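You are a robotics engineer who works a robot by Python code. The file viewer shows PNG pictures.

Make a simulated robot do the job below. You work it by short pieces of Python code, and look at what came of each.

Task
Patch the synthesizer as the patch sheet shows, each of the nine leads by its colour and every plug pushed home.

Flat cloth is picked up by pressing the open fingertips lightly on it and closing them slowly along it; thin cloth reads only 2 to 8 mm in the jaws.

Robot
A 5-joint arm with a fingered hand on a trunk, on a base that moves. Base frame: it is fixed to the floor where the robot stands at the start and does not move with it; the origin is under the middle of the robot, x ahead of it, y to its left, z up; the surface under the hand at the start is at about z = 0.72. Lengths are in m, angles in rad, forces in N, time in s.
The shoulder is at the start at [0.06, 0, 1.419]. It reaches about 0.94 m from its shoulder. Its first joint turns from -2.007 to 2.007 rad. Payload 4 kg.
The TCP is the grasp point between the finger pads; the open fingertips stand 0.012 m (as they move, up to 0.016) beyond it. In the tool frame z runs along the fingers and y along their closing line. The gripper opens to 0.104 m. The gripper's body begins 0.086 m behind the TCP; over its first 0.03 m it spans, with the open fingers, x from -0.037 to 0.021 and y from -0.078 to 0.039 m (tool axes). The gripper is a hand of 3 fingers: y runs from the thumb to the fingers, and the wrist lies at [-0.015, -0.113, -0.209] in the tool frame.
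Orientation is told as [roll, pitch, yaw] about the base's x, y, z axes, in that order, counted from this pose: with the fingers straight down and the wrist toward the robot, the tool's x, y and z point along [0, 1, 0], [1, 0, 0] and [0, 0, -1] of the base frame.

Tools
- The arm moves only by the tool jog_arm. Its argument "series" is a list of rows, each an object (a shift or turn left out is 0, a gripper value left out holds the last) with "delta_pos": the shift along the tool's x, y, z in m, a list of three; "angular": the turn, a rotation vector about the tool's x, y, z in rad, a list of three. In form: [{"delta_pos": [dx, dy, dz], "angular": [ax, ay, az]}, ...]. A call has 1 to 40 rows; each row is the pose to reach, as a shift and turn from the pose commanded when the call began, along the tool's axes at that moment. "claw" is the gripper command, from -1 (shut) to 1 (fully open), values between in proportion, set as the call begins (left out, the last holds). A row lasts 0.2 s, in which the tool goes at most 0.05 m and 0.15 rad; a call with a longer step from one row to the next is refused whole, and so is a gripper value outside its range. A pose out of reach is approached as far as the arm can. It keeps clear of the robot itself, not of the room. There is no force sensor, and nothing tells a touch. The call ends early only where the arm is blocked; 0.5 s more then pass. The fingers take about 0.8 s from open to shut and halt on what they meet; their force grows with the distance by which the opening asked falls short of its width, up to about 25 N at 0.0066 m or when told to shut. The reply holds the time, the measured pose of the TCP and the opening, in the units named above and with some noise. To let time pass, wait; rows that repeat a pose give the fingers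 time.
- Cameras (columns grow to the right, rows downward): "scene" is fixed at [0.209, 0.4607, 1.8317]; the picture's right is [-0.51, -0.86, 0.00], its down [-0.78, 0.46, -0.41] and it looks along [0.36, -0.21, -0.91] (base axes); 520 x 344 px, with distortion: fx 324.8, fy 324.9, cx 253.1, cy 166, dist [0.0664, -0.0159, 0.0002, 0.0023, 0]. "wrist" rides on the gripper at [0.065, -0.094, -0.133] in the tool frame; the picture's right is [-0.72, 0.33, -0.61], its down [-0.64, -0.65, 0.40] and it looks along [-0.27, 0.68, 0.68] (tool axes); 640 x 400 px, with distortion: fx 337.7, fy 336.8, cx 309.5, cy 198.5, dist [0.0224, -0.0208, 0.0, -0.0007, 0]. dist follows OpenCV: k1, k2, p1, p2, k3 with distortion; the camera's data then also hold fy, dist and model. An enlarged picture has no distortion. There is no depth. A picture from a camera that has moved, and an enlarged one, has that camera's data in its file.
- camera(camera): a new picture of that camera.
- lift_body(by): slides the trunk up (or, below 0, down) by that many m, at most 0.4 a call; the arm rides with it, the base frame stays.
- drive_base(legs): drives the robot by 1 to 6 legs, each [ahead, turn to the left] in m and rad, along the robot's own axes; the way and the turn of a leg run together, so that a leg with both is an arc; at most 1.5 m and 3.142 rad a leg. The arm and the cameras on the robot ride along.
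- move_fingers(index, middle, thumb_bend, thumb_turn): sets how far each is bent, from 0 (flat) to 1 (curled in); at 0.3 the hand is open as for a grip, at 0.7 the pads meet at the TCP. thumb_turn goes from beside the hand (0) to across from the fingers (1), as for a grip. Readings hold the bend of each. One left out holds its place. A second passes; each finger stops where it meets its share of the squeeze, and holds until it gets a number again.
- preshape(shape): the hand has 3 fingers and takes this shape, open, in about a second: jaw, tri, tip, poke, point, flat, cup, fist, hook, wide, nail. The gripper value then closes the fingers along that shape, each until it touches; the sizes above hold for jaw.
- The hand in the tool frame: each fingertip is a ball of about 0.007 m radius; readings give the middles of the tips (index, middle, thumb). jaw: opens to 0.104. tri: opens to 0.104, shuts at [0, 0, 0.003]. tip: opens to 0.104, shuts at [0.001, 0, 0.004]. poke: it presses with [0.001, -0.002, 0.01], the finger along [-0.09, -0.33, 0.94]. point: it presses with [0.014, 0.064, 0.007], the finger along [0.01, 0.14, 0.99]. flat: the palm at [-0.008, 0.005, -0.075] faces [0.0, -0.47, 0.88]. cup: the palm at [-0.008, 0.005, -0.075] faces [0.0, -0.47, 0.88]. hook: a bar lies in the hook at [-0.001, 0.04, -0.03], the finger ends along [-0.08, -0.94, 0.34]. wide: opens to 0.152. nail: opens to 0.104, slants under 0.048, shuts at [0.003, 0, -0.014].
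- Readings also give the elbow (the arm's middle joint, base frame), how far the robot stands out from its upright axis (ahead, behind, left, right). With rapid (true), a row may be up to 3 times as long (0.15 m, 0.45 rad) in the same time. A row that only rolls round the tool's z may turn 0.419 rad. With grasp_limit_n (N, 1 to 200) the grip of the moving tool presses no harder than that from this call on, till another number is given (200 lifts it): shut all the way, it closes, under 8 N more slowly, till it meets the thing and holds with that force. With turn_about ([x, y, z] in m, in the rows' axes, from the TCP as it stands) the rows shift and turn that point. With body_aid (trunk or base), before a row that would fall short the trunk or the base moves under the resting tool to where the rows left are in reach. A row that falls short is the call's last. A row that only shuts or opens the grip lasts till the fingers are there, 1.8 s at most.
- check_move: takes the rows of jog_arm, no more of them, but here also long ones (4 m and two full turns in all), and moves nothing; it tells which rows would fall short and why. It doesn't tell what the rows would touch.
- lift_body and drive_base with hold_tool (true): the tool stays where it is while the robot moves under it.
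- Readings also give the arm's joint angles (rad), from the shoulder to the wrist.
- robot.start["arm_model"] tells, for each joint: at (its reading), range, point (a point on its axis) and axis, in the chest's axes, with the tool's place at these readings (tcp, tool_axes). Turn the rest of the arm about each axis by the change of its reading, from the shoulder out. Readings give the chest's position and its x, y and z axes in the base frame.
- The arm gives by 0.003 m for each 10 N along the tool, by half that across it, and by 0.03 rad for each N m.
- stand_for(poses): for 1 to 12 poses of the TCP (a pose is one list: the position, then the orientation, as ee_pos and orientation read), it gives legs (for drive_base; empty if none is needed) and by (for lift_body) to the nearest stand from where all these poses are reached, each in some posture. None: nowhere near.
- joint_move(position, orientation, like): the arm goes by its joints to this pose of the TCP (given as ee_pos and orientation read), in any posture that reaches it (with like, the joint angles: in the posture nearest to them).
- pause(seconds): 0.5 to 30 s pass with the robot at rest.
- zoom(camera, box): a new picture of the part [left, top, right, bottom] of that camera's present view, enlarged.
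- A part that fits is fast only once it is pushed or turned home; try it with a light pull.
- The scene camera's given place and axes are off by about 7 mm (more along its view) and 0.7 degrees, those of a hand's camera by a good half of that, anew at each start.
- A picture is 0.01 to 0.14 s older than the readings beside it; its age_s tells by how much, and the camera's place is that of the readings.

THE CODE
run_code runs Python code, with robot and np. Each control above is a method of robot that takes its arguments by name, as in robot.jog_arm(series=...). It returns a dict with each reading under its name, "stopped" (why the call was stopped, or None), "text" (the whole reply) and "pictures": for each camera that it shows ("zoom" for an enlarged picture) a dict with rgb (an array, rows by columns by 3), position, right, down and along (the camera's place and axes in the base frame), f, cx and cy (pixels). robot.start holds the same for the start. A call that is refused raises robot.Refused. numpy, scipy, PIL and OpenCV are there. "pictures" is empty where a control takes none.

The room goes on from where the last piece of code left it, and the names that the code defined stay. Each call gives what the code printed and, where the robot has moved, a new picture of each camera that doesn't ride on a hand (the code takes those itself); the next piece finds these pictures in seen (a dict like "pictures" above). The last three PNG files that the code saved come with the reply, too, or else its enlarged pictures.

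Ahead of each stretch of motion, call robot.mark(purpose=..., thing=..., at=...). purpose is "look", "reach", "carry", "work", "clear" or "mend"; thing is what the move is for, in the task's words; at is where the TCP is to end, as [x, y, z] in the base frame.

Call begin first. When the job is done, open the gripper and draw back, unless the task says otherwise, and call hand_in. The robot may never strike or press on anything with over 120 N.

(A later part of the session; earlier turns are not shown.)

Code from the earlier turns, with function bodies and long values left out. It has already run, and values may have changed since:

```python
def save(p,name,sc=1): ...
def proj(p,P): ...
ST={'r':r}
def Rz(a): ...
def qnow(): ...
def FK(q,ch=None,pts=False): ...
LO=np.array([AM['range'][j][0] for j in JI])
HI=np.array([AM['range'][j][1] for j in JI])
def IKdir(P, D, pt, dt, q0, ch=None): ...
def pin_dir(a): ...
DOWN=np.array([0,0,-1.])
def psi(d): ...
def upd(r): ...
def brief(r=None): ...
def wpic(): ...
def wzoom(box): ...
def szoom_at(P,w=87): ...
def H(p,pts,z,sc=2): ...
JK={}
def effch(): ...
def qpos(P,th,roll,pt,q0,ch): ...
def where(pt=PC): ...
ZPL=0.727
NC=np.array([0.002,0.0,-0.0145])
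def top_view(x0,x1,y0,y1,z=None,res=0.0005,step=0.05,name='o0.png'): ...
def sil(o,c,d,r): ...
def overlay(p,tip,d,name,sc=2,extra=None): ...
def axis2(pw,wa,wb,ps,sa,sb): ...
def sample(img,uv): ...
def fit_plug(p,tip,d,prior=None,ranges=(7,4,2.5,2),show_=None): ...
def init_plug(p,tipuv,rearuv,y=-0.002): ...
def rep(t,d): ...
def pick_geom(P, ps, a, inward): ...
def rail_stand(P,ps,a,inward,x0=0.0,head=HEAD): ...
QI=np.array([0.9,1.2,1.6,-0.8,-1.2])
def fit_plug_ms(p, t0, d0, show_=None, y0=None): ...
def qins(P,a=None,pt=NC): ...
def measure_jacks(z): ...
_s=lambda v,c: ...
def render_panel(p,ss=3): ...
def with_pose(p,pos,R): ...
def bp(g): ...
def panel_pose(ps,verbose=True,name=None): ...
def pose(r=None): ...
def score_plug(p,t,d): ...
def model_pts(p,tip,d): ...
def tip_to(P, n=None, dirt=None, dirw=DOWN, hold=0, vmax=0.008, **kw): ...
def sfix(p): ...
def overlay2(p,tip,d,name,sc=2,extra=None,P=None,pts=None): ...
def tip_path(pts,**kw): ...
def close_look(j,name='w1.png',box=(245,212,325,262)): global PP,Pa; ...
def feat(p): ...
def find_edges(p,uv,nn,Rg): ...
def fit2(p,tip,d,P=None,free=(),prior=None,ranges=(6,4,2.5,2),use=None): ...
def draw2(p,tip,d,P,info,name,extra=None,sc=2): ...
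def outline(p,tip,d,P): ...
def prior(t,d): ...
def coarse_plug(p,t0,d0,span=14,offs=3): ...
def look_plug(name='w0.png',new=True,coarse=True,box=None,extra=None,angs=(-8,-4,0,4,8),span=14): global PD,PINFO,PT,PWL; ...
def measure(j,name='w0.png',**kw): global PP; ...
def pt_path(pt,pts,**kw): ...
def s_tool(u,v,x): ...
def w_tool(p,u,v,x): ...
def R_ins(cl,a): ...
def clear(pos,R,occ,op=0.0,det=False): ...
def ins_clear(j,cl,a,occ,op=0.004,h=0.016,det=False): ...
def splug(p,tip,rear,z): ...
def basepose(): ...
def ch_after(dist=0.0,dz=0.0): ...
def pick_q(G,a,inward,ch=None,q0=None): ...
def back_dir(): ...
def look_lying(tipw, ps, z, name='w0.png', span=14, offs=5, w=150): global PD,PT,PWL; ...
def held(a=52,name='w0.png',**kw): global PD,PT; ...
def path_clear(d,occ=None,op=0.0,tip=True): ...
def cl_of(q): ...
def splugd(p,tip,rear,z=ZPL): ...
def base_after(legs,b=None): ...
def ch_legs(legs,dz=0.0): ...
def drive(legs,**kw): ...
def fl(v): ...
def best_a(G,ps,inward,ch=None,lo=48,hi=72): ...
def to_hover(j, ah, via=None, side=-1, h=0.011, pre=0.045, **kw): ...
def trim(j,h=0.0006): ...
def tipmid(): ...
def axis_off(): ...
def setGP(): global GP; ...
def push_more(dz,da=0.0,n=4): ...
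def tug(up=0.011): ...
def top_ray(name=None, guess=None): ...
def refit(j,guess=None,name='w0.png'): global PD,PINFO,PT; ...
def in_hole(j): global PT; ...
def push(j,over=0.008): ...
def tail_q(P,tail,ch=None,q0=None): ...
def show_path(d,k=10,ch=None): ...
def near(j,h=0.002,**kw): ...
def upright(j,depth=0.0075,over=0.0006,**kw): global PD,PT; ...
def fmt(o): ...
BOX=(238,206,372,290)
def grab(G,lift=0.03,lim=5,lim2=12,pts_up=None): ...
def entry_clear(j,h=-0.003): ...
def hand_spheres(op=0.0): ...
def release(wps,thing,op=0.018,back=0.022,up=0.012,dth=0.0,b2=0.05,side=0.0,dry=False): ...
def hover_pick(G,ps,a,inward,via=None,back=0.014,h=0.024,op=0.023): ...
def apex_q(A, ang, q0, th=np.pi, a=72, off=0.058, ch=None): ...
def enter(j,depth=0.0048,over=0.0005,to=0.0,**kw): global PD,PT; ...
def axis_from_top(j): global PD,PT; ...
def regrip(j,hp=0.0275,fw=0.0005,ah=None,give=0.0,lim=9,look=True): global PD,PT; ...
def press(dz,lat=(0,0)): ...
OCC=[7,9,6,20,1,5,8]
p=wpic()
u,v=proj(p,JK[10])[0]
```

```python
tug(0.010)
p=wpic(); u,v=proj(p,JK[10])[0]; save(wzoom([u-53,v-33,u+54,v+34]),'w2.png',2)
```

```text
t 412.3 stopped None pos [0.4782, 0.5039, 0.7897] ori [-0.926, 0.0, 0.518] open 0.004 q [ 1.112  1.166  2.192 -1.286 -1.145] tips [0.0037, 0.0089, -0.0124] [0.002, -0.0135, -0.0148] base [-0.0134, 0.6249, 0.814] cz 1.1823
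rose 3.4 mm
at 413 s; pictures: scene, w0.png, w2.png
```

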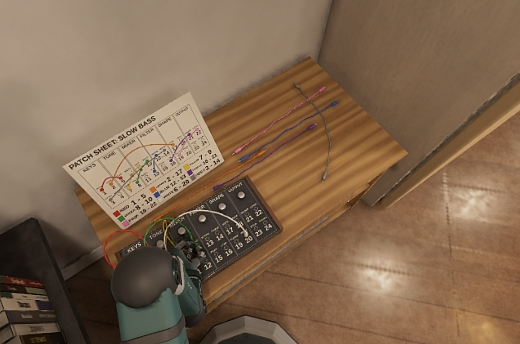

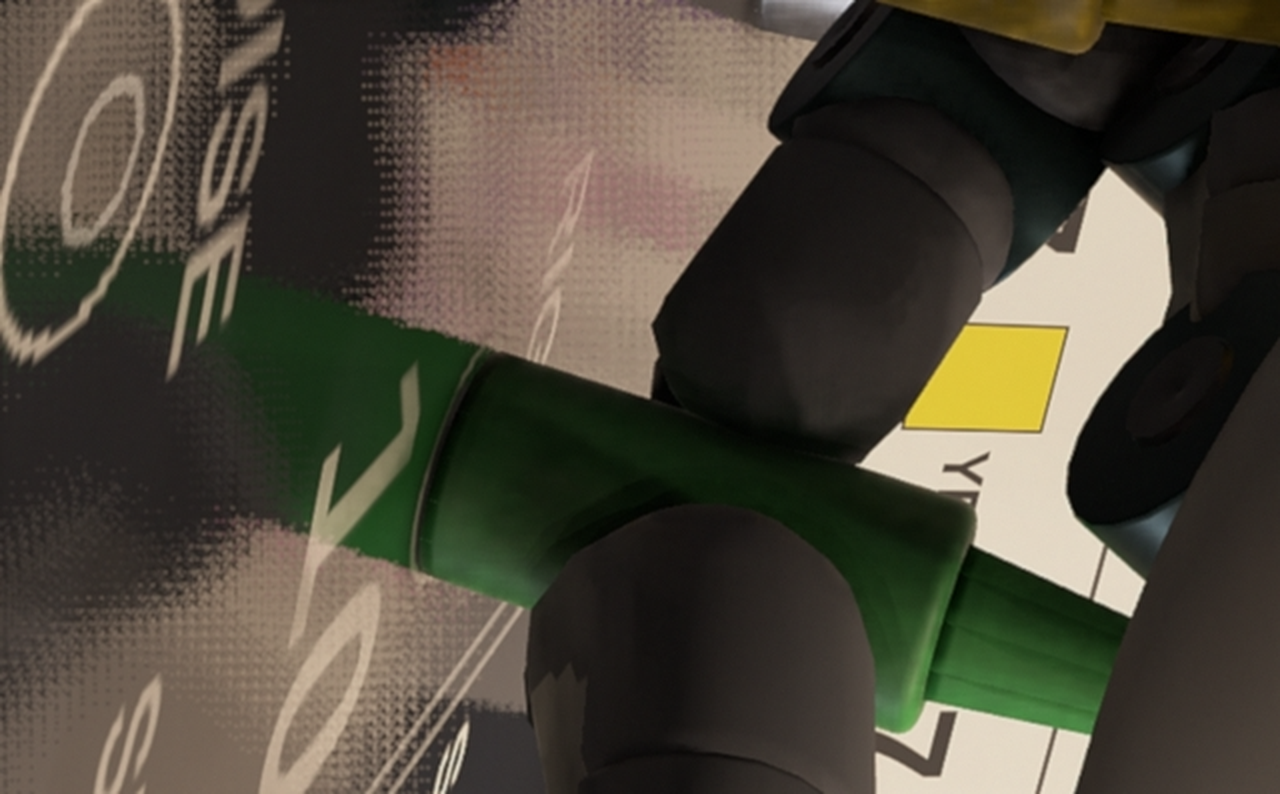

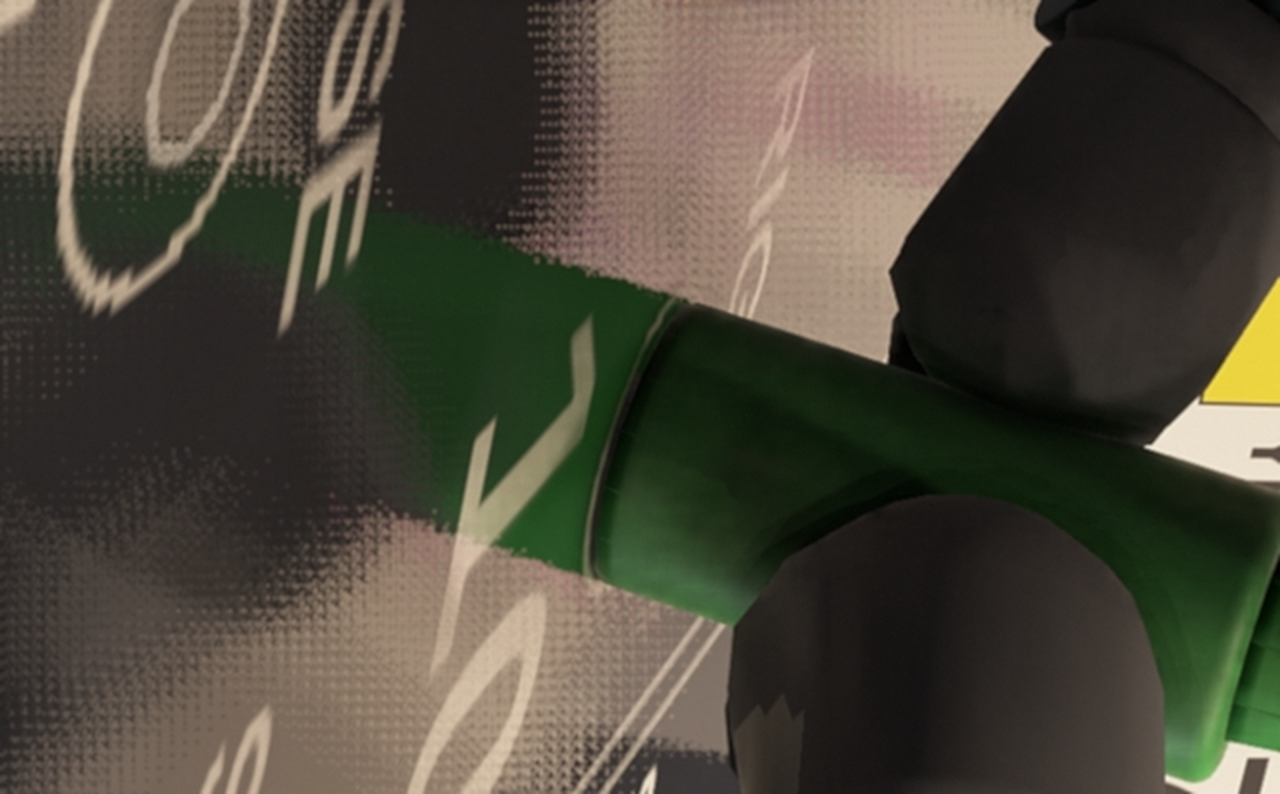

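```python
OCC=OCC+[10]
top_view(0.34,0.92,-0.34,0.44,res=0.0006)
```

```text
at 413 s; pictures: o0.png
```

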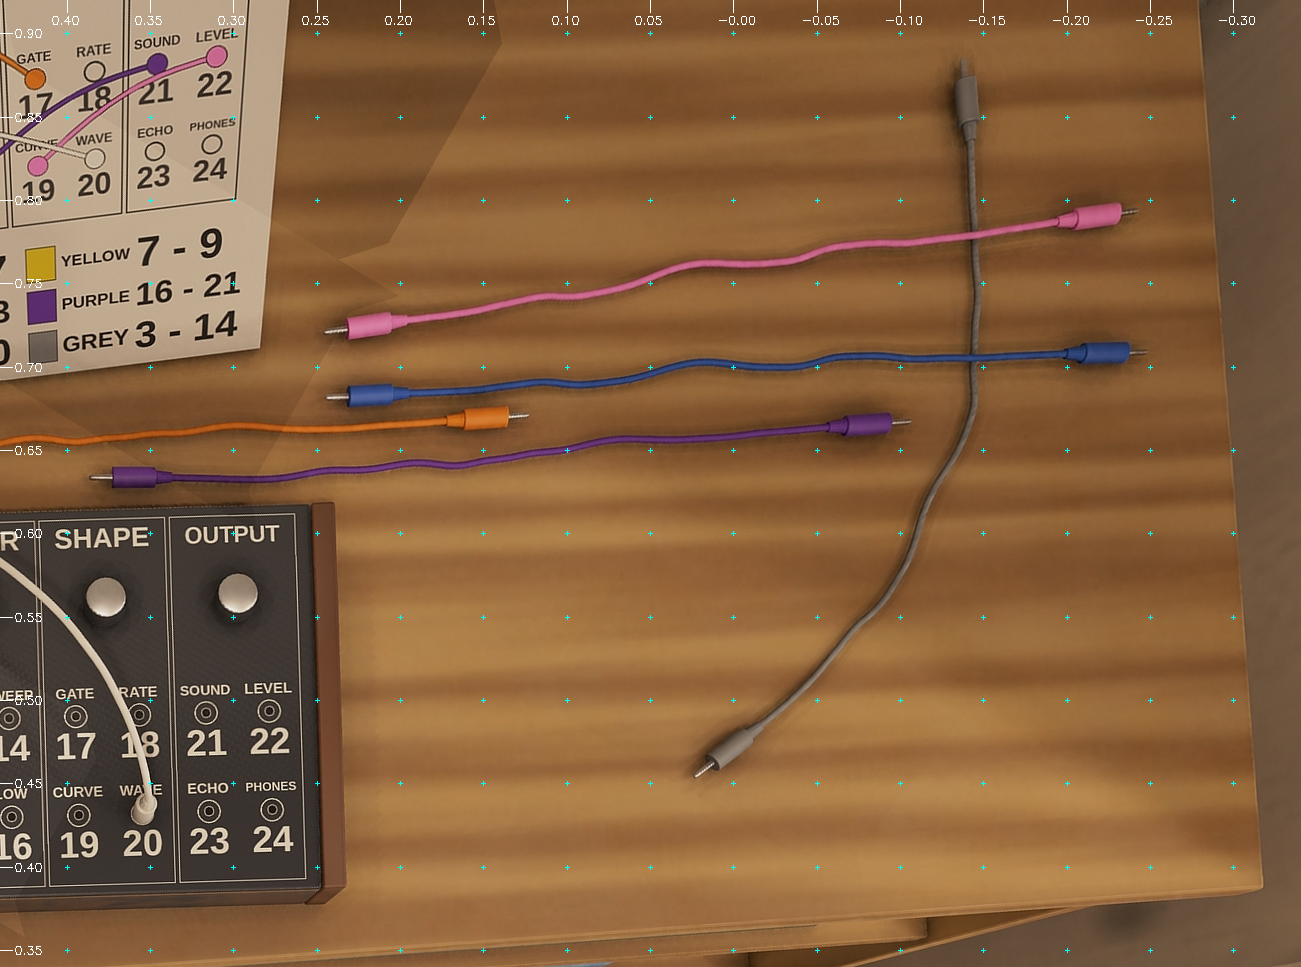

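```python
wps=[(np.array([0.435,0.50,0.93]),2.8,-1.3),(np.array([0.43,0.46,0.97]),np.pi,-1.2)]
for b,u,b2 in ((0.022,0.012,0.05),(0.014,0.018,0.035),(0.010,0.02,0.03)):
    release(wps,'green',back=b,up=u,b2=b2,dry=True)
for legs in ([[-0.035,0.81],[-0.86,0]],[[-0.10,0.86],[-0.79,0]],[[-0.2,0.95],[-0.69,-0.14]],[[-0.2,0.95],[-0.35,-0.07]]):
    print(legs,np.round(base_after(legs[:1]),3),np.round(base_after(legs),3))
    for l in (legs[:1],legs):
        q,e=qpos(np.array([0.43,0.46,0.97]),np.pi,-1.2,NC,qnow(),ch_legs(l)); print('   ',np.round(q,2),round(e,4))
print(LO,HI)
z=szoom_at([0.683,0.215,ZPL],w=50); save(z,'s0.png',2); ZB=z
```

```text
least room {9: -6.6, 6: 3.0, 8: 18.8, 10: -0.0, 'panel': 7.5}
least room {9: -0.6, 6: 5.5, 8: 18.8, 10: -0.0, 'panel': 7.5}
least room {9: 4.2, 6: 5.5, 8: 18.8, 10: -0.0, 'panel': 7.5}
[[-0.035, 0.81], [-0.86, 0]] [-0.025  0.593  1.624] [ 0.021 -0.266  1.624]
    [ 1.95  0.7   1.66  0.78 -1.2 ] 0.0142
    [ 0.58  1.45  0.21  1.48 -1.2 ] 0.0949
[[-0.1, 0.86], [-0.79, 0]] [-0.045  0.533  1.674] [ 0.037 -0.253  1.674]
    [ 1.91  0.7   1.65  0.79 -1.2 ] 0.0
    [ 0.63  1.45  0.21  1.48 -1.2 ] 0.08
[[-0.2, 0.95], [-0.69, -0.14]] [-0.067  0.44   1.764] [ 0.018 -0.244  1.624]
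    [ 1.8   0.73  1.6   0.81 -1.2 ] 0.0
    [ 0.6   1.45  0.21  1.48 -1.2 ] 0.0798
[[-0.2, 0.95], [-0.35, -0.07]] [-0.067  0.44   1.764] [-0.012  0.094  1.694]
    [ 1.8   0.73  1.6   0.81 -1.2 ] 0.0
    [ 1.06  0.81  1.45  0.89 -1.2 ] 0.0
[-1.95477 -0.31416  0.03491 -2.00713 -3.00197] [1.95477 2.70526 2.56563 2.00713 3.00197]
at 413 s; pictures: s0.png
```

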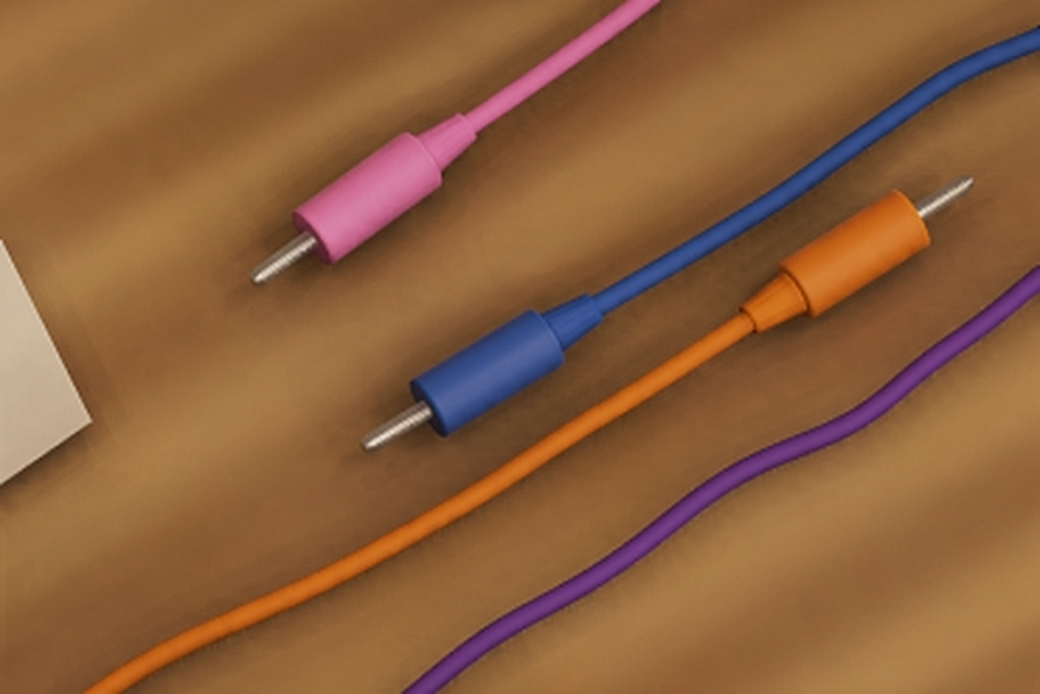

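```python
BT,BPS=splugd(ZB,(363,448),(600,304)); BG=BT-0.0315*psi(BPS); BG[2]=0.727; print(BG)
print(np.round(H(ZB,[(552,450),(520,468),(365,205)],ZPL-0.003),4))
legs=[[-0.10,0.86],[-0.5,-0.05],[-0.29,0]]; print(base_after(legs))
ch=ch_legs(legs)
for a in (58,62,66,70):
    q,e,p_=pick_q(BG,a,False,ch); p,R=FK(q,ch); print(a,np.round(q,2),'e %.4f psi %.1f'%(e,p_),'cam',np.round(p+R@[0.065,-0.094,-0.133],3))
print(np.round(hand_spheres(0.018),4))
```

```text
tip [0.6813 0.2451 0.727 ] psi 93.2 len 0.0512
[0.68303293 0.21369398 0.727     ]
[[0.6647 0.2156 0.724 ]
 [0.6646 0.2224 0.724 ]
 [0.7249 0.2198 0.724 ]]
[ 0.0099588  -0.25492541  1.624     ]
58 [1.12 1.88 0.27 0.17 0.81] e 0.0000 psi 83.8 cam [0.589 0.215 0.861]
62 [1.12 1.89 0.21 0.24 0.73] e 0.0119 psi 86.9 cam [0.586 0.217 0.862]
66 [1.12 1.88 0.21 0.28 0.64] e 0.0248 psi 90.4 cam [0.582 0.218 0.862]
70 [1.12 1.87 0.21 0.31 0.55] e 0.0374 psi 94.4 cam [0.578 0.219 0.862]
[[ 3.000e-03  1.600e-02 -1.300e-02  7.000e-03]
 [ 3.200e-03  1.960e-02 -1.420e-02  6.900e-03]
 [ 3.500e-03  2.320e-02 -1.550e-02  6.800e-03]
 [ 3.800e-03  2.670e-02 -1.680e-02  6.800e-03]
 [ 4.000e-03  3.030e-02 -1.800e-02  6.700e-03]
 [ 4.000e-03  3.030e-02 -1.800e-02  6.700e-03]
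 [ 4.300e-03  3.210e-02 -2.120e-02  6.900e-03]
 [ 4.700e-03  3.390e-02 -2.430e-02  7.100e-03]
 [ 5.000e-03  3.570e-02 -2.750e-02  7.200e-03]
 [ 5.300e-03  3.750e-02 -3.070e-02  7.400e-03]
 [ 5.700e-03  3.930e-02 -3.380e-02  7.600e-03]
 [ 6.000e-03  4.120e-02 -3.700e-02  7.800e-03]
 [ 6.000e-03  4.120e-02 -3.700e-02  7.800e-03]
 [ 6.000e-03  4.060e-02 -4.040e-02  7.900e-03]
 [ 6.000e-03  4.000e-02 -4.380e-02  8.100e-03]
 [ 6.000e-03  3.940e-02 -4.720e-02  8.200e-03]
 [ 6.000e-03  3.880e-02 -5.070e-02  8.400e-03]
 [ 6.000e-03  3.820e-02 -5.410e-02  8.500e-03]
 [ 6.000e-03  3.760e-02 -5.750e-02  8.600e-03]
 [ 6.000e-03  3.700e-02 -6.090e-02  8.800e-03]
 [ 6.000e-03  3.640e-02 -6.430e-02  8.900e-03]
 [ 6.000e-03  3.580e-02 -6.780e-02  9.100e-03]
 [ 6.000e-03  3.520e-02 -7.120e-02  9.200e-03]
 [ 6.000e-03  3.460e-02 -7.460e-02  9.400e-03]
 [ 6.000e-03  3.400e-02 -7.800e-02  9.500e-03]
 [ 2.400e-03 -1.600e-02 -1.500e-02  7.000e-03]
 [ 2.300e-03 -1.970e-02 -1.630e-02  7.200e-03]
 [ 2.300e-03 -2.330e-02 -1.770e-02  7.400e-03]
 [ 2.200e-03 -2.700e-02 -1.900e-02  7.600e-03]
 [ 2.100e-03 -3.070e-02 -2.030e-02  7.800e-03]
 [ 2.100e-03 -3.430e-02 -2.170e-02  8.000e-03]
 [ 2.000e-03 -3.800e-02 -2.300e-02  8.200e-03]
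 [ 2.000e-03 -3.800e-02 -2.300e-02  8.200e-03]
 [ 2.000e-03 -3.910e-02 -2.630e-02  8.500e-03]
 [ 2.000e-03 -4.010e-02 -2.960e-02  8.800e-03]
 [ 2.000e-03 -4.120e-02 -3.290e-02  9.000e-03]
 [ 2.000e-03 -4.230e-02 -3.620e-02  9.300e-03]
 [ 2.000e-03 -4.330e-02 -3.950e-02  9.600e-03]
 [ 2.000e-03 -4.440e-02 -4.280e-02  9.900e-03]
 [ 2.000e-03 -4.550e-02 -4.610e-02  1.020e-02]
 [ 2.000e-03 -4.650e-02 -4.940e-02  1.040e-02]
 [ 2.000e-03 -4.760e-02 -5.270e-02  1.070e-02]
 [ 2.000e-03 -4.860e-02 -5.600e-02  1.100e-02]
 [ 2.000e-03 -4.860e-02 -5.600e-02  1.100e-02]
 [ 2.000e-03 -4.700e-02 -5.880e-02  1.130e-02]
 [ 2.000e-03 -4.530e-02 -6.160e-02  1.160e-02]
 [ 2.000e-03 -4.360e-02 -6.440e-02  1.190e-02]
 [ 2.000e-03 -4.190e-02 -6.710e-02  1.210e-02]
 [ 2.000e-03 -4.020e-02 -6.990e-02  1.240e-02]
 [ 2.000e-03 -3.850e-02 -7.270e-02  1.270e-02]
 [ 2.000e-03 -3.680e-02 -7.550e-02  1.300e-02]
 [ 2.000e-03 -3.510e-02 -7.830e-02  1.330e-02]
 [ 2.000e-03 -3.340e-02 -8.110e-02  1.360e-02]
 [ 2.000e-03 -3.180e-02 -8.390e-02  1.390e-02]
 [ 2.000e-03 -3.010e-02 -8.660e-02  1.410e-02]
 [ 2.000e-03 -2.840e-02 -8.940e-02  1.440e-02]
 [ 2.000e-03 -2.670e-02 -9.220e-02  1.470e-02]
 [ 2.000e-03 -2.500e-02 -9.500e-02  1.500e-02]
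 [-9.000e-03 -3.400e-03 -5.030e-02  7.000e-03]
 [-9.300e-03 -2.200e-03 -4.630e-02  7.000e-03]
 [-9.700e-03 -1.000e-03 -4.240e-02  7.000e-03]
 [-1.000e-02  2.000e-04 -3.840e-02  7.000e-03]
 [-1.000e-02  2.000e-04 -3.840e-02  7.000e-03]
 [-1.010e-02  3.500e-03 -3.750e-02  7.100e-03]
 [-1.020e-02  6.800e-03 -3.660e-02  7.100e-03]
 [-1.040e-02  1.010e-02 -3.560e-02  7.200e-03]
 [-1.050e-02  1.340e-02 -3.470e-02  7.200e-03]
 [-1.060e-02  1.660e-02 -3.380e-02  7.300e-03]
 [-1.080e-02  1.990e-02 -3.290e-02  7.400e-03]
 [-1.090e-02  2.320e-02 -3.190e-02  7.400e-03]
 [-1.100e-02  2.650e-02 -3.100e-02  7.500e-03]
 [-1.100e-02  2.650e-02 -3.100e-02  7.500e-03]
 [-1.110e-02  2.690e-02 -3.430e-02  7.600e-03]
 [-1.110e-02  2.740e-02 -3.750e-02  7.800e-03]
 [-1.120e-02  2.780e-02 -4.080e-02  7.900e-03]
 [-1.130e-02  2.820e-02 -4.410e-02  8.000e-03]
 [-1.130e-02  2.870e-02 -4.730e-02  8.200e-03]
 [-1.140e-02  2.910e-02 -5.060e-02  8.300e-03]
 [-1.150e-02  2.950e-02 -5.390e-02  8.400e-03]
 [-1.150e-02  3.000e-02 -5.710e-02  8.600e-03]
 [-1.160e-02  3.040e-02 -6.040e-02  8.700e-03]
 [-1.170e-02  3.080e-02 -6.370e-02  8.800e-03]
 [-1.170e-02  3.130e-02 -6.690e-02  9.000e-03]
 [-1.180e-02  3.170e-02 -7.020e-02  9.100e-03]
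 [-1.190e-02  3.210e-02 -7.350e-02  9.200e-03]
 [-1.190e-02  3.260e-02 -7.670e-02  9.400e-03]
 [-1.200e-02  3.300e-02 -8.000e-02  9.500e-03]
 [ 0.000e+00  2.500e-02 -9.200e-02  1.600e-02]
 [ 0.000e+00  2.190e-02 -9.300e-02  1.620e-02]
 [ 0.000e+00  1.880e-02 -9.400e-02  1.650e-02]
 [ 0.000e+00  1.560e-02 -9.500e-02  1.680e-02]
 [ 0.000e+00  1.250e-02 -9.600e-02  1.700e-02]
 [ 0.000e+00  9.400e-03 -9.700e-02  1.730e-02]
 [ 0.000e+00  6.200e-03 -9.800e-02  1.750e-02]
 [ 0.000e+00  3.100e-03 -9.900e-02  1.780e-02]
 [ 0.000e+00  0.000e+00 -1.000e-01  1.800e-02]
 [ 0.000e+00 -3.100e-03 -1.010e-01  1.820e-02]
 [ 0.000e+00 -6.200e-03 -1.020e-01  1.850e-02]
 [ 0.000e+00 -9.400e-03 -1.030e-01  1.880e-02]
 [ 0.000e+00 -1.250e-02 -1.040e-01  1.900e-02]
 [ 0.000e+00 -1.560e-02 -1.050e-01  1.920e-02]
 [ 0.000e+00 -1.880e-02 -1.060e-01  1.950e-02]
 [ 0.000e+00 -2.190e-02 -1.070e-01  1.980e-02]
 [ 0.000e+00 -2.500e-02 -1.080e-01  2.000e-02]
 [ 0.000e+00 -2.500e-02 -1.080e-01  2.000e-02]
 [-6.000e-04 -2.770e-02 -1.097e-01  2.080e-02]
 [-1.200e-03 -3.040e-02 -1.114e-01  2.150e-02]
 [-1.800e-03 -3.310e-02 -1.131e-01  2.230e-02]
 [-2.500e-03 -3.580e-02 -1.148e-01  2.310e-02]
 [-3.100e-03 -3.850e-02 -1.165e-01  2.380e-02]
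 [-3.700e-03 -4.120e-02 -1.182e-01  2.460e-02]
 [-4.300e-03 -4.380e-02 -1.198e-01  2.540e-02]
 [-4.900e-03 -4.650e-02 -1.215e-01  2.620e-02]
 [-5.500e-03 -4.920e-02 -1.232e-01  2.690e-02]
 [-6.200e-03 -5.190e-02 -1.249e-01  2.770e-02]
 [-6.800e-03 -5.460e-02 -1.266e-01  2.850e-02]
 [-7.400e-03 -5.730e-02 -1.283e-01  2.920e-02]
 [-8.000e-03 -6.000e-02 -1.300e-01  3.000e-02]
 [-8.000e-03 -6.000e-02 -1.300e-01  3.000e-02]
 [-8.200e-03 -6.180e-02 -1.326e-01  3.030e-02]
 [-8.500e-03 -6.350e-02 -1.353e-01  3.070e-02]
 [-8.700e-03 -6.530e-02 -1.379e-01  3.100e-02]
 [-8.900e-03 -6.710e-02 -1.405e-01  3.130e-02]
 [-9.200e-03 -6.880e-02 -1.432e-01  3.170e-02]
 [-9.400e-03 -7.060e-02 -1.458e-01  3.200e-02]
 [-9.600e-03 -7.240e-02 -1.484e-01  3.230e-02]
 [-9.900e-03 -7.410e-02 -1.511e-01  3.270e-02]
 [-1.010e-02 -7.590e-02 -1.537e-01  3.300e-02]
 [-1.030e-02 -7.770e-02 -1.563e-01  3.330e-02]
 [-1.060e-02 -7.940e-02 -1.590e-01  3.370e-02]
 [-1.080e-02 -8.120e-02 -1.616e-01  3.400e-02]
 [-1.100e-02 -8.300e-02 -1.642e-01  3.430e-02]
 [-1.130e-02 -8.470e-02 -1.669e-01  3.470e-02]
 [-1.150e-02 -8.650e-02 -1.695e-01  3.500e-02]
 [-1.170e-02 -8.830e-02 -1.721e-01  3.530e-02]
 [-1.200e-02 -9.000e-02 -1.748e-01  3.570e-02]
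 [-1.220e-02 -9.180e-02 -1.774e-01  3.600e-02]
 [-1.240e-02 -9.360e-02 -1.800e-01  3.630e-02]
 [-1.270e-02 -9.530e-02 -1.827e-01  3.670e-02]
 [-1.290e-02 -9.710e-02 -1.853e-01  3.700e-02]
 [-1.310e-02 -9.890e-02 -1.879e-01  3.730e-02]
 [-1.340e-02 -1.006e-01 -1.906e-01  3.770e-02]
 [-1.360e-02 -1.024e-01 -1.932e-01  3.800e-02]
 [-1.380e-02 -1.042e-01 -1.958e-01  3.830e-02]
 [-1.410e-02 -1.059e-01 -1.985e-01  3.870e-02]
 [-1.430e-02 -1.077e-01 -2.011e-01  3.900e-02]
 [-1.450e-02 -1.095e-01 -2.037e-01  3.930e-02]
 [-1.480e-02 -1.112e-01 -2.064e-01  3.970e-02]
 [-1.500e-02 -1.130e-01 -2.090e-01  4.000e-02]
 [ 6.700e-02 -1.000e-01 -1.400e-01  2.200e-02]
 [ 4.500e-02 -1.020e-01 -1.520e-01  1.800e-02]]
at 413 s; pictures: none, as the robot has not moved
```

```python
def ch_at(x,y,h,cz):
    c,C=effch(); b0=basepose(); Rr=Rz(h-b0[2]); o=np.r_[x,y,0]+Rr@(c-np.r_[b0[:2],0]); o[2]+=cz-ST['r']['chest position'][2]; return o,Rr@C
def railx(y): return 0.011-(y+0.26)*0.045
print([round(railx(y),3) for y in (-0.26,0,0.3,0.6)])
for cz in (1.08,1.04,1.0):
    print('cz',cz)
    for y in (-0.26,-0.2,-0.14):
        ch=ch_at(railx(y),y,1.62,cz)
        for a in (62,66,70,74):
            q,e,p_=pick_q(BG,a,False,ch)
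            if abs(p_-92)<3: print('  y',y,'a',a,np.round(q,2),'e %.4f psi %.1f'%(e,p_))
    for j,y in ((13,0.49),(12,0.53),(12,0.58),(17,0.42),(2,0.67)):
        ch=ch_at(railx(y),y,1.62,cz); q,e=IKdir(JK[j]+[0,0,-0.014],DOWN,NC+0.031*pin_dir(53),pin_dir(53),QI,ch); p,R=FK(q,ch); yv=R[:,1]
        print('  jack',j,'y',y,np.round(q,2),'e %.4f cl %.1f'%(e,np.degrees(np.arctan2(yv[1],yv[0]))),fmt(clear(p,R,OCC+([13] if j==12 else []),0,True)))
```

```text
[0.011, -0.001, -0.014, -0.028]
cz 1.08
  y -0.26 a 66 [1.11 1.46 0.76 0.17 0.64] e 0.0000 psi 91.0
  y -0.26 a 70 [1.11 1.48 0.69 0.25 0.54] e 0.0000 psi 95.0
  y -0.2 a 70 [1.18 1.36 0.95 0.11 0.54] e 0.0000 psi 91.0
  y -0.14 a 74 [1.25 1.29 1.07 0.08 0.45] e 0.0000 psi 91.2
  jack 13 y 0.49 [ 1.74  0.83  2.29 -1.04 -1.14] e 0.0000 cl 39.8 {9: 7.5, 10: 1.3, 'panel': 8.3}
  jack 12 y 0.53 [ 1.76  0.81  2.44 -1.18 -1.14] e 0.0000 cl 38.5 {8: 7.3, 'panel': 8.3}
  jack 12 y 0.58 [ 1.87  0.81  2.4  -1.15 -1.14] e 0.0000 cl 32.5 {8: 7.8, 'panel': 8.3}
  jack 17 y 0.42 [ 1.75  0.83  2.29 -1.04 -1.14] e 0.0000 cl 39.4 {20: 14.1, 'panel': 8.3}
  jack 2 y 0.67 [ 1.73  0.83  2.28 -1.03 -1.14] e 0.0000 cl 40.5 {7: 15.3, 1: 2.5, 5: 19.0, 'panel': 8.3}
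cz 1.04
  y -0.26 a 66 [1.11 1.35 0.85 0.18 0.64] e 0.0000 psi 91.0
  y -0.26 a 70 [1.11 1.37 0.79 0.26 0.54] e 0.0000 psi 95.0
  y -0.2 a 70 [1.18 1.26 1.02 0.14 0.54] e 0.0000 psi 91.0
  y -0.14 a 74 [1.25 1.2  1.14 0.11 0.45] e 0.0000 psi 91.2
  jack 13 y 0.49 [ 1.74  0.69  2.33 -0.95 -1.14] e 0.0000 cl 39.8 {9: 7.5, 10: 1.3, 'panel': 8.3}
  jack 12 y 0.53 [ 1.76  0.66  2.5  -1.09 -1.14] e 0.0000 cl 38.5 {8: 7.3, 'panel': 8.3}
  jack 12 y 0.58 [ 1.87  0.67  2.46 -1.05 -1.14] e 0.0000 cl 32.5 {8: 7.8, 'panel': 8.3}
  jack 17 y 0.42 [ 1.75  0.69  2.34 -0.96 -1.14] e 0.0000 cl 39.3 {20: 14.1, 'panel': 8.3}
  jack 2 y 0.67 [ 1.73  0.69  2.33 -0.95 -1.14] e 0.0000 cl 40.5 {7: 15.3, 1: 2.5, 5: 19.0, 'panel': 8.3}
cz 1.0
  y -0.26 a 66 [1.11 1.26 0.92 0.21 0.64] e 0.0000 psi 91.0
  y -0.26 a 70 [1.11 1.28 0.86 0.28 0.54] e 0.0000 psi 95.0
  y -0.2 a 70 [1.18 1.18 1.07 0.17 0.54] e 0.0000 psi 91.0
  y -0.14 a 74 [1.25 1.11 1.18 0.15 0.45] e 0.0000 psi 91.2
  jack 13 y 0.49 [ 1.74  0.56  2.37 -0.86 -1.14] e 0.0000 cl 39.8 {9: 7.5, 10: 1.3, 'panel': 8.3}
  jack 12 y 0.53 [ 1.76  0.51  2.54 -0.97 -1.14] e 0.0000 cl 38.5 {8: 7.3, 'panel': 8.3}
  jack 12 y 0.58 [ 1.87  0.52  2.5  -0.94 -1.14] e 0.0000 cl 32.5 {8: 7.8, 'panel': 8.3}
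  jack 17 y 0.42 [ 1.75  0.56  2.37 -0.86 -1.14] e 0.0000 cl 39.3 {20: 14.1, 'panel': 8.3}
  jack 2 y 0.67 [ 1.73  0.56  2.36 -0.85 -1.14] e 0.0000 cl 40.5 {7: 15.3, 1: 2.5, 5: 19.0, 'panel': 8.3}
at 413 s; pictures: none, as the robot has not moved
```

```python
wps=[(np.array([0.44,0.50,0.93]),2.75,-1.2),(np.array([0.43,0.46,0.98]),np.pi,-1.0)]
release(wps,"green plug in jack 10",back=0.010,up=0.02,b2=0.03)
z=szoom_at([0.48,0.52,0.83],w=150); save(z,'s1.png',2)
save(wpic(),'w1.png',2)
```

```text
least room {9: 4.2, 6: 5.5, 8: 18.8, 10: -0.0, 'panel': 7.5}
t 416.4 stopped None pos [0.4226, 0.4507, 0.968] ori [0.0, 0.647, 0.548] open 0.0184 q [ 1.269  0.593  1.824  0.726 -0.998] tips [0.0029, 0.0174, -0.0127] [0.0009, -0.0176, -0.0145] base [-0.0134, 0.6248, 0.814] cz 1.1823
at 416 s; pictures: scene, s1.png, w1.png
```

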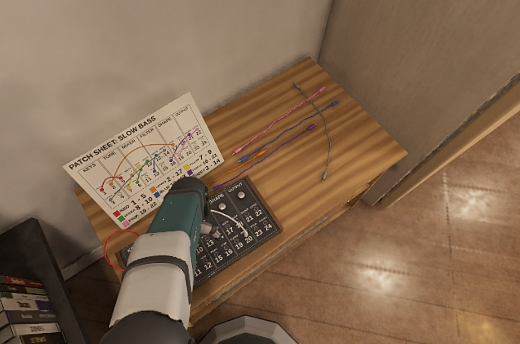

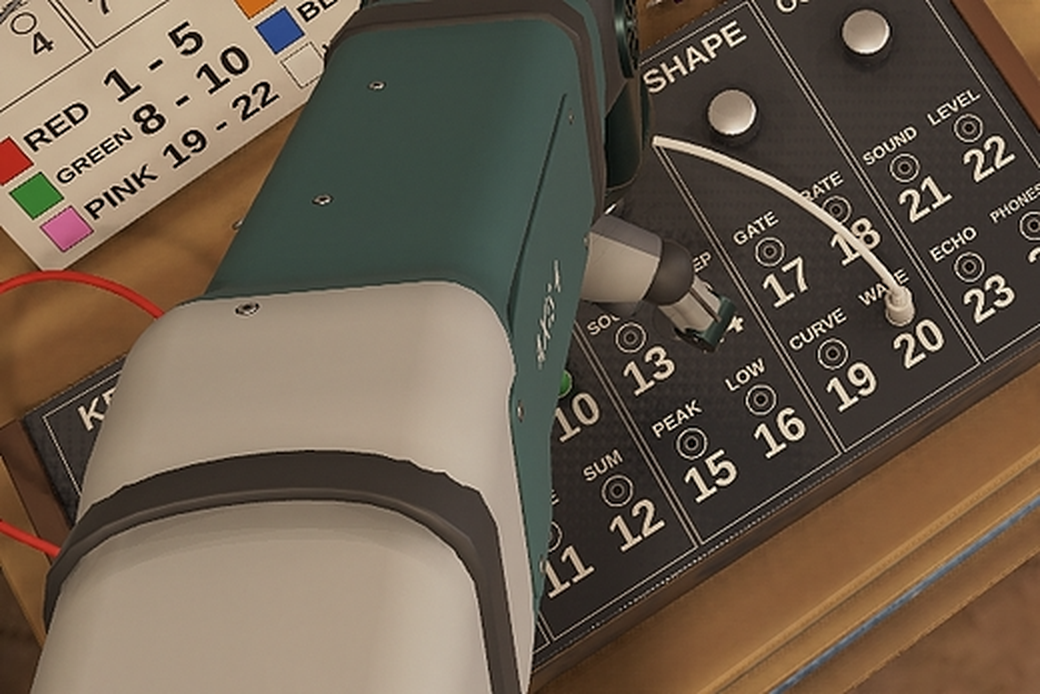

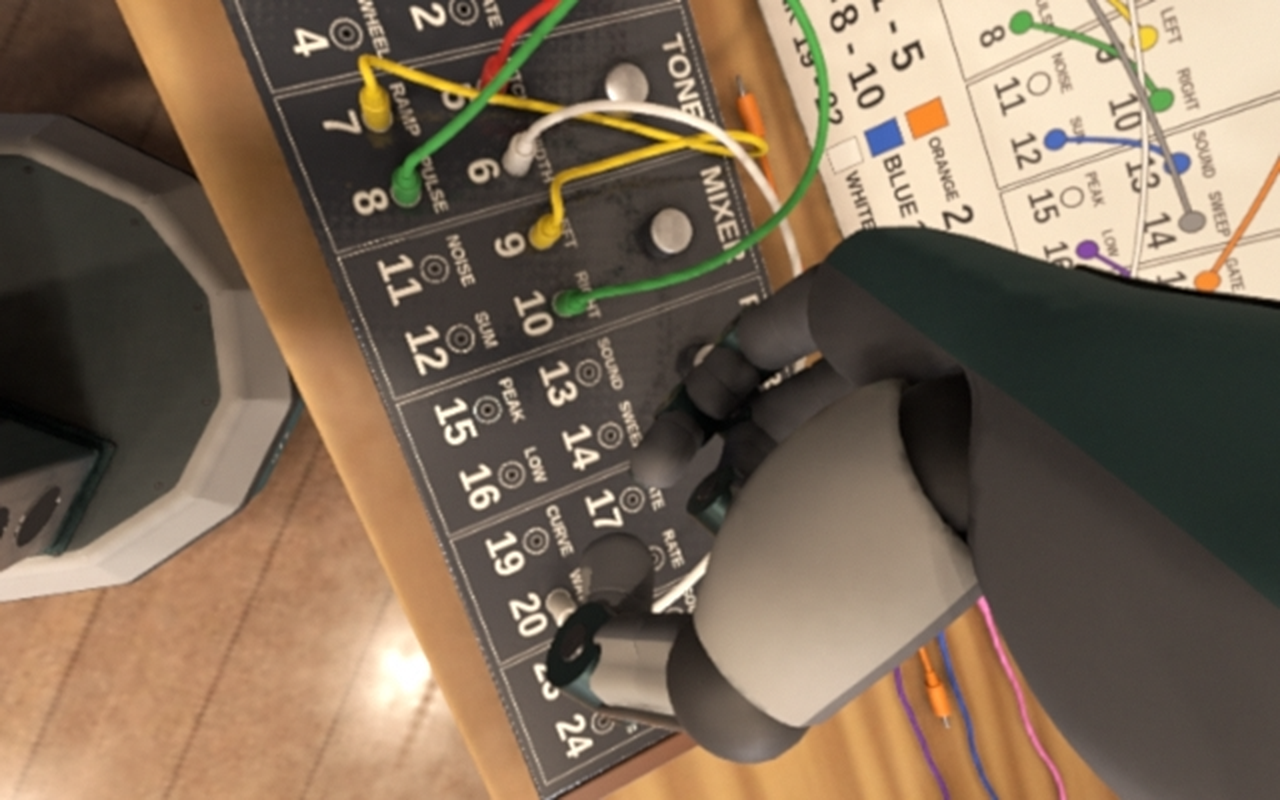

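```python
robot.mark(purpose='reach',thing="blue lead's left plug",at=fl(BG))
legs=[[-0.11,0.86],[-0.45,-0.05]]; print(base_after(legs))
drive(legs,hold_tool=True)
b=basepose(); print(b)
```

```text
[-0.01248087  0.07522465  1.624     ]
t 433.1 stopped None pos [0.4248, 0.4433, 0.9671] ori [0.0, 0.654, 0.541] open 0.0184 q [1.03  0.824 1.396 0.93  0.051] tips [0.0029, 0.0174, -0.0127] [0.0009, -0.0176, -0.0145] base [-0.0109, 0.067, 1.625] cz 1.1839
[-0.0109  0.067   1.625 ]
at 433 s; pictures: scene
```

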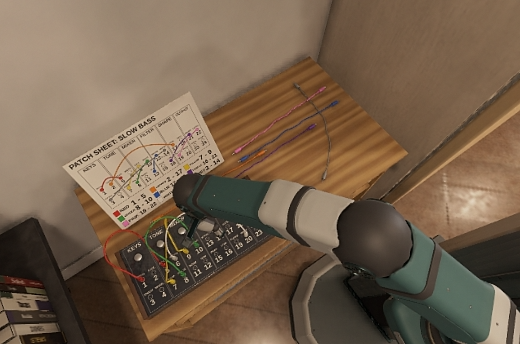

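```python
drive([[-0.322,0.0]])
upd(robot.lift_body(by=-0.125)); brief()
for a in (64,66,68):
    q,e,p_=pick_q(BG,a,False); print(a,np.round(q,2),round(e,4),round(p_,1))
print(where(NC))
```

```text
t 435.3 stopped None pos [0.4427, 0.1279, 0.9671] ori [-0.003, 0.653, 0.53] open 0.0184 q [1.03  0.822 1.396 0.929 0.052] tips [0.0029, 0.0174, -0.0127] [0.0009, -0.0176, -0.0145] base [-0.0019, -0.2462, 1.61] cz 1.1827
t 437.4 stopped None pos [0.443, 0.1281, 0.8415] ori [-0.001, 0.653, 0.53] open 0.0184 q [1.028 0.827 1.395 0.925 0.052] tips [0.0029, 0.0174, -0.0127] [0.0009, -0.0176, -0.0145] base [-0.0019, -0.2461, 1.612] cz 1.0614
64 [1.12 1.39 0.84 0.14 0.68] 0.0 87.8
66 [1.12 1.4  0.81 0.17 0.64] 0.0 89.7
68 [1.12 1.41 0.78 0.21 0.59] 0.0 91.7
[0.4495817  0.13429115 0.85301524]
at 437 s; pictures: scene
```

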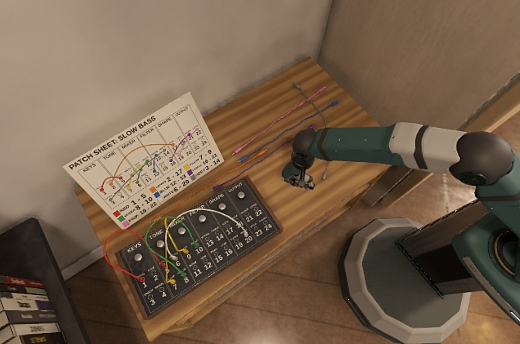

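```python
hover_pick(BG,BPS,67,False,via=[(np.array([0.57,0.16,0.85]),2.8,0.35)],op=0.019)
r_=look_lying(BT,BPS,0.727)
save(wpic(),'w1.png',2)
```

```text
least clearance (np.float64(0.0619), 'panel', 59) lowest tip -0.0415
hand psi 89.7
t 440.1 stopped None pos [0.6862, 0.203, 0.7376] ori [0.404, 0.0, -0.008] open 0.0184 q [1.138 1.326 0.887 0.182 0.614] tips [0.0029, 0.0174, -0.0127] [0.0009, -0.0176, -0.0145] base [-0.0019, -0.2461, 1.612] cz 1.0613
tip [ 0.0334 -0.0032  0.0288] a 67.0 yaw -3.6 tau -3.8 rb 6.13 [47, 20, 20, 0, 1, 4, 0, 0] alts [(71, -4.0, -0.1), (71, -4.0, 0.0), (70, -3.7, 0.7), (69, -3.4, 1.5), (69, 2.8, -3.6)]
free fit: centre [0.6848 0.2181 0.7242] psi 93.1 pitch 0.1 | on plane [0.6832 0.218  0.727 ] psi 93.0
at 440 s; pictures: scene, w0.png, w1.png
```

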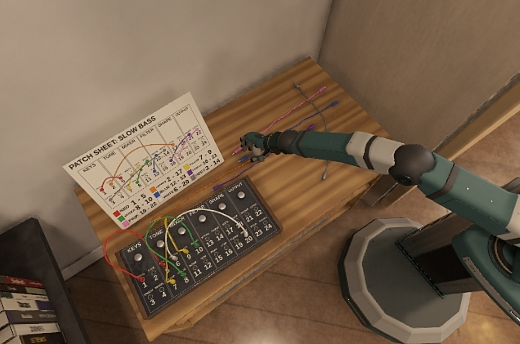

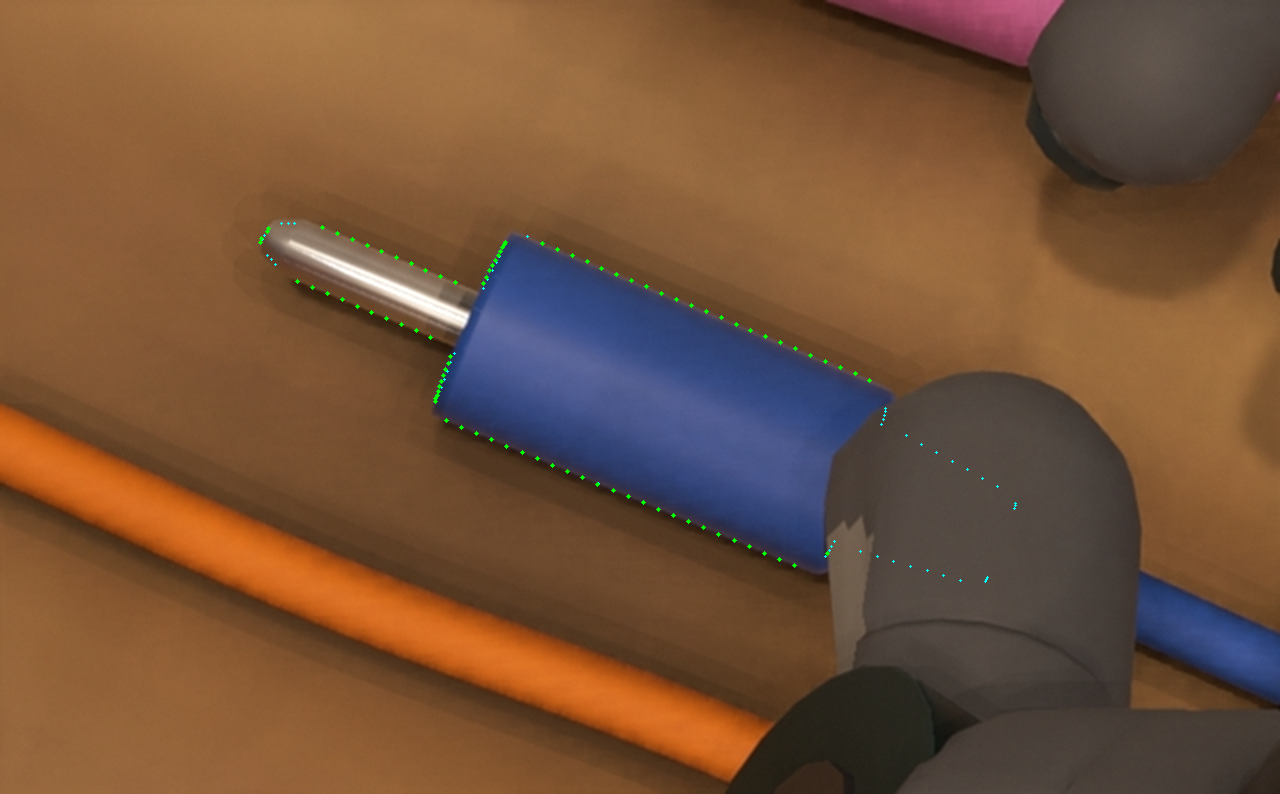

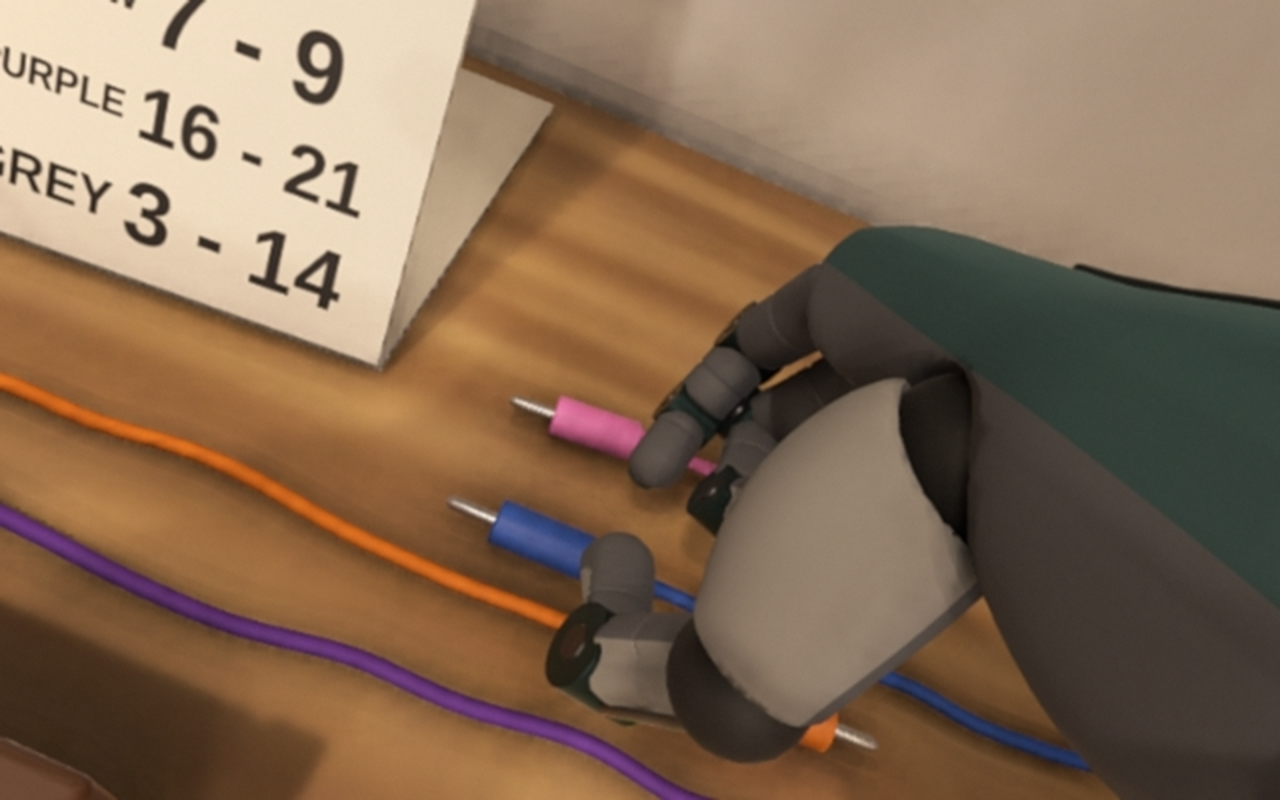

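```python
T,ps=r_[0],r_[1]; G=T-0.0315*psi(ps); G[2]=0.7268; print(G)
p0=where(NC); G1=G+[0.0015,0,0.0042]
pt_path(NC,[p0+(G1-p0)*np.array([min(1,s*1.5),min(1,s*1.5),s]) for s in (0.3,0.62,0.87,1.0)])
upd(robot.jog_arm(series=[{'delta_pos':[0,0,0]}],claw=-1,grasp_limit_n=2)); brief()
save(wzoom(BOX),'w1.png',2)
p1=where(NC); G2=G+[0.0085,0,0]
pt_path(NC,[p1+[0.0035,0,0],np.r_[G2[:2],p1[2]-0.001],G2,G2])
print(where(NC))
held(a=67)
```

```text
[0.68341276 0.21346974 0.7268    ]
t 441.4 stopped None pos [0.6822, 0.2174, 0.7161] ori [0.404, 0.0, 0.008] open 0.0183 q [1.121 1.396 0.806 0.192 0.616] tips [0.0029, 0.0174, -0.0127] [0.0009, -0.0176, -0.0145] base [-0.0019, -0.2461, 1.612] cz 1.0613
t 442.7 stopped None pos [0.6821, 0.2172, 0.7159] ori [0.404, 0.0, 0.008] open 0.0059 q [1.121 1.396 0.806 0.192 0.616] tips [0.0038, 0.0089, -0.0125] [0.0026, -0.0132, -0.0152] base [-0.0019, -0.2461, 1.612] cz 1.0613
t 443.7 stopped None pos [0.6919, 0.2176, 0.7162] ori [0.401, -0.001, 0.007] open 0.0059 q [1.126 1.442 0.717 0.236 0.614] tips [0.0044, 0.0079, -0.0126] [0.0026, -0.0132, -0.0152] base [-0.0019, -0.2461, 1.612] cz 1.0607
[0.6919126  0.21378142 0.7303304 ]
tip [ 0.0308 -0.0035 -0.0002] a 66.8 yaw -1.1 tau -1.2 rb 6.00 [28, 20, 20, 0, 5, 4, 14, 3] alts [(63, -1.6, -0.1), (63, -1.5, -0.1), (63, -1.8, 0.0), (62, -1.7, -0.0), (62, 1.0, -1.5)]
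pinch to tip 32.1 mm, axis off the pinch [-0.7 -0.8  1.6]
at 444 s; pictures: scene, w1.png, w0.png
```

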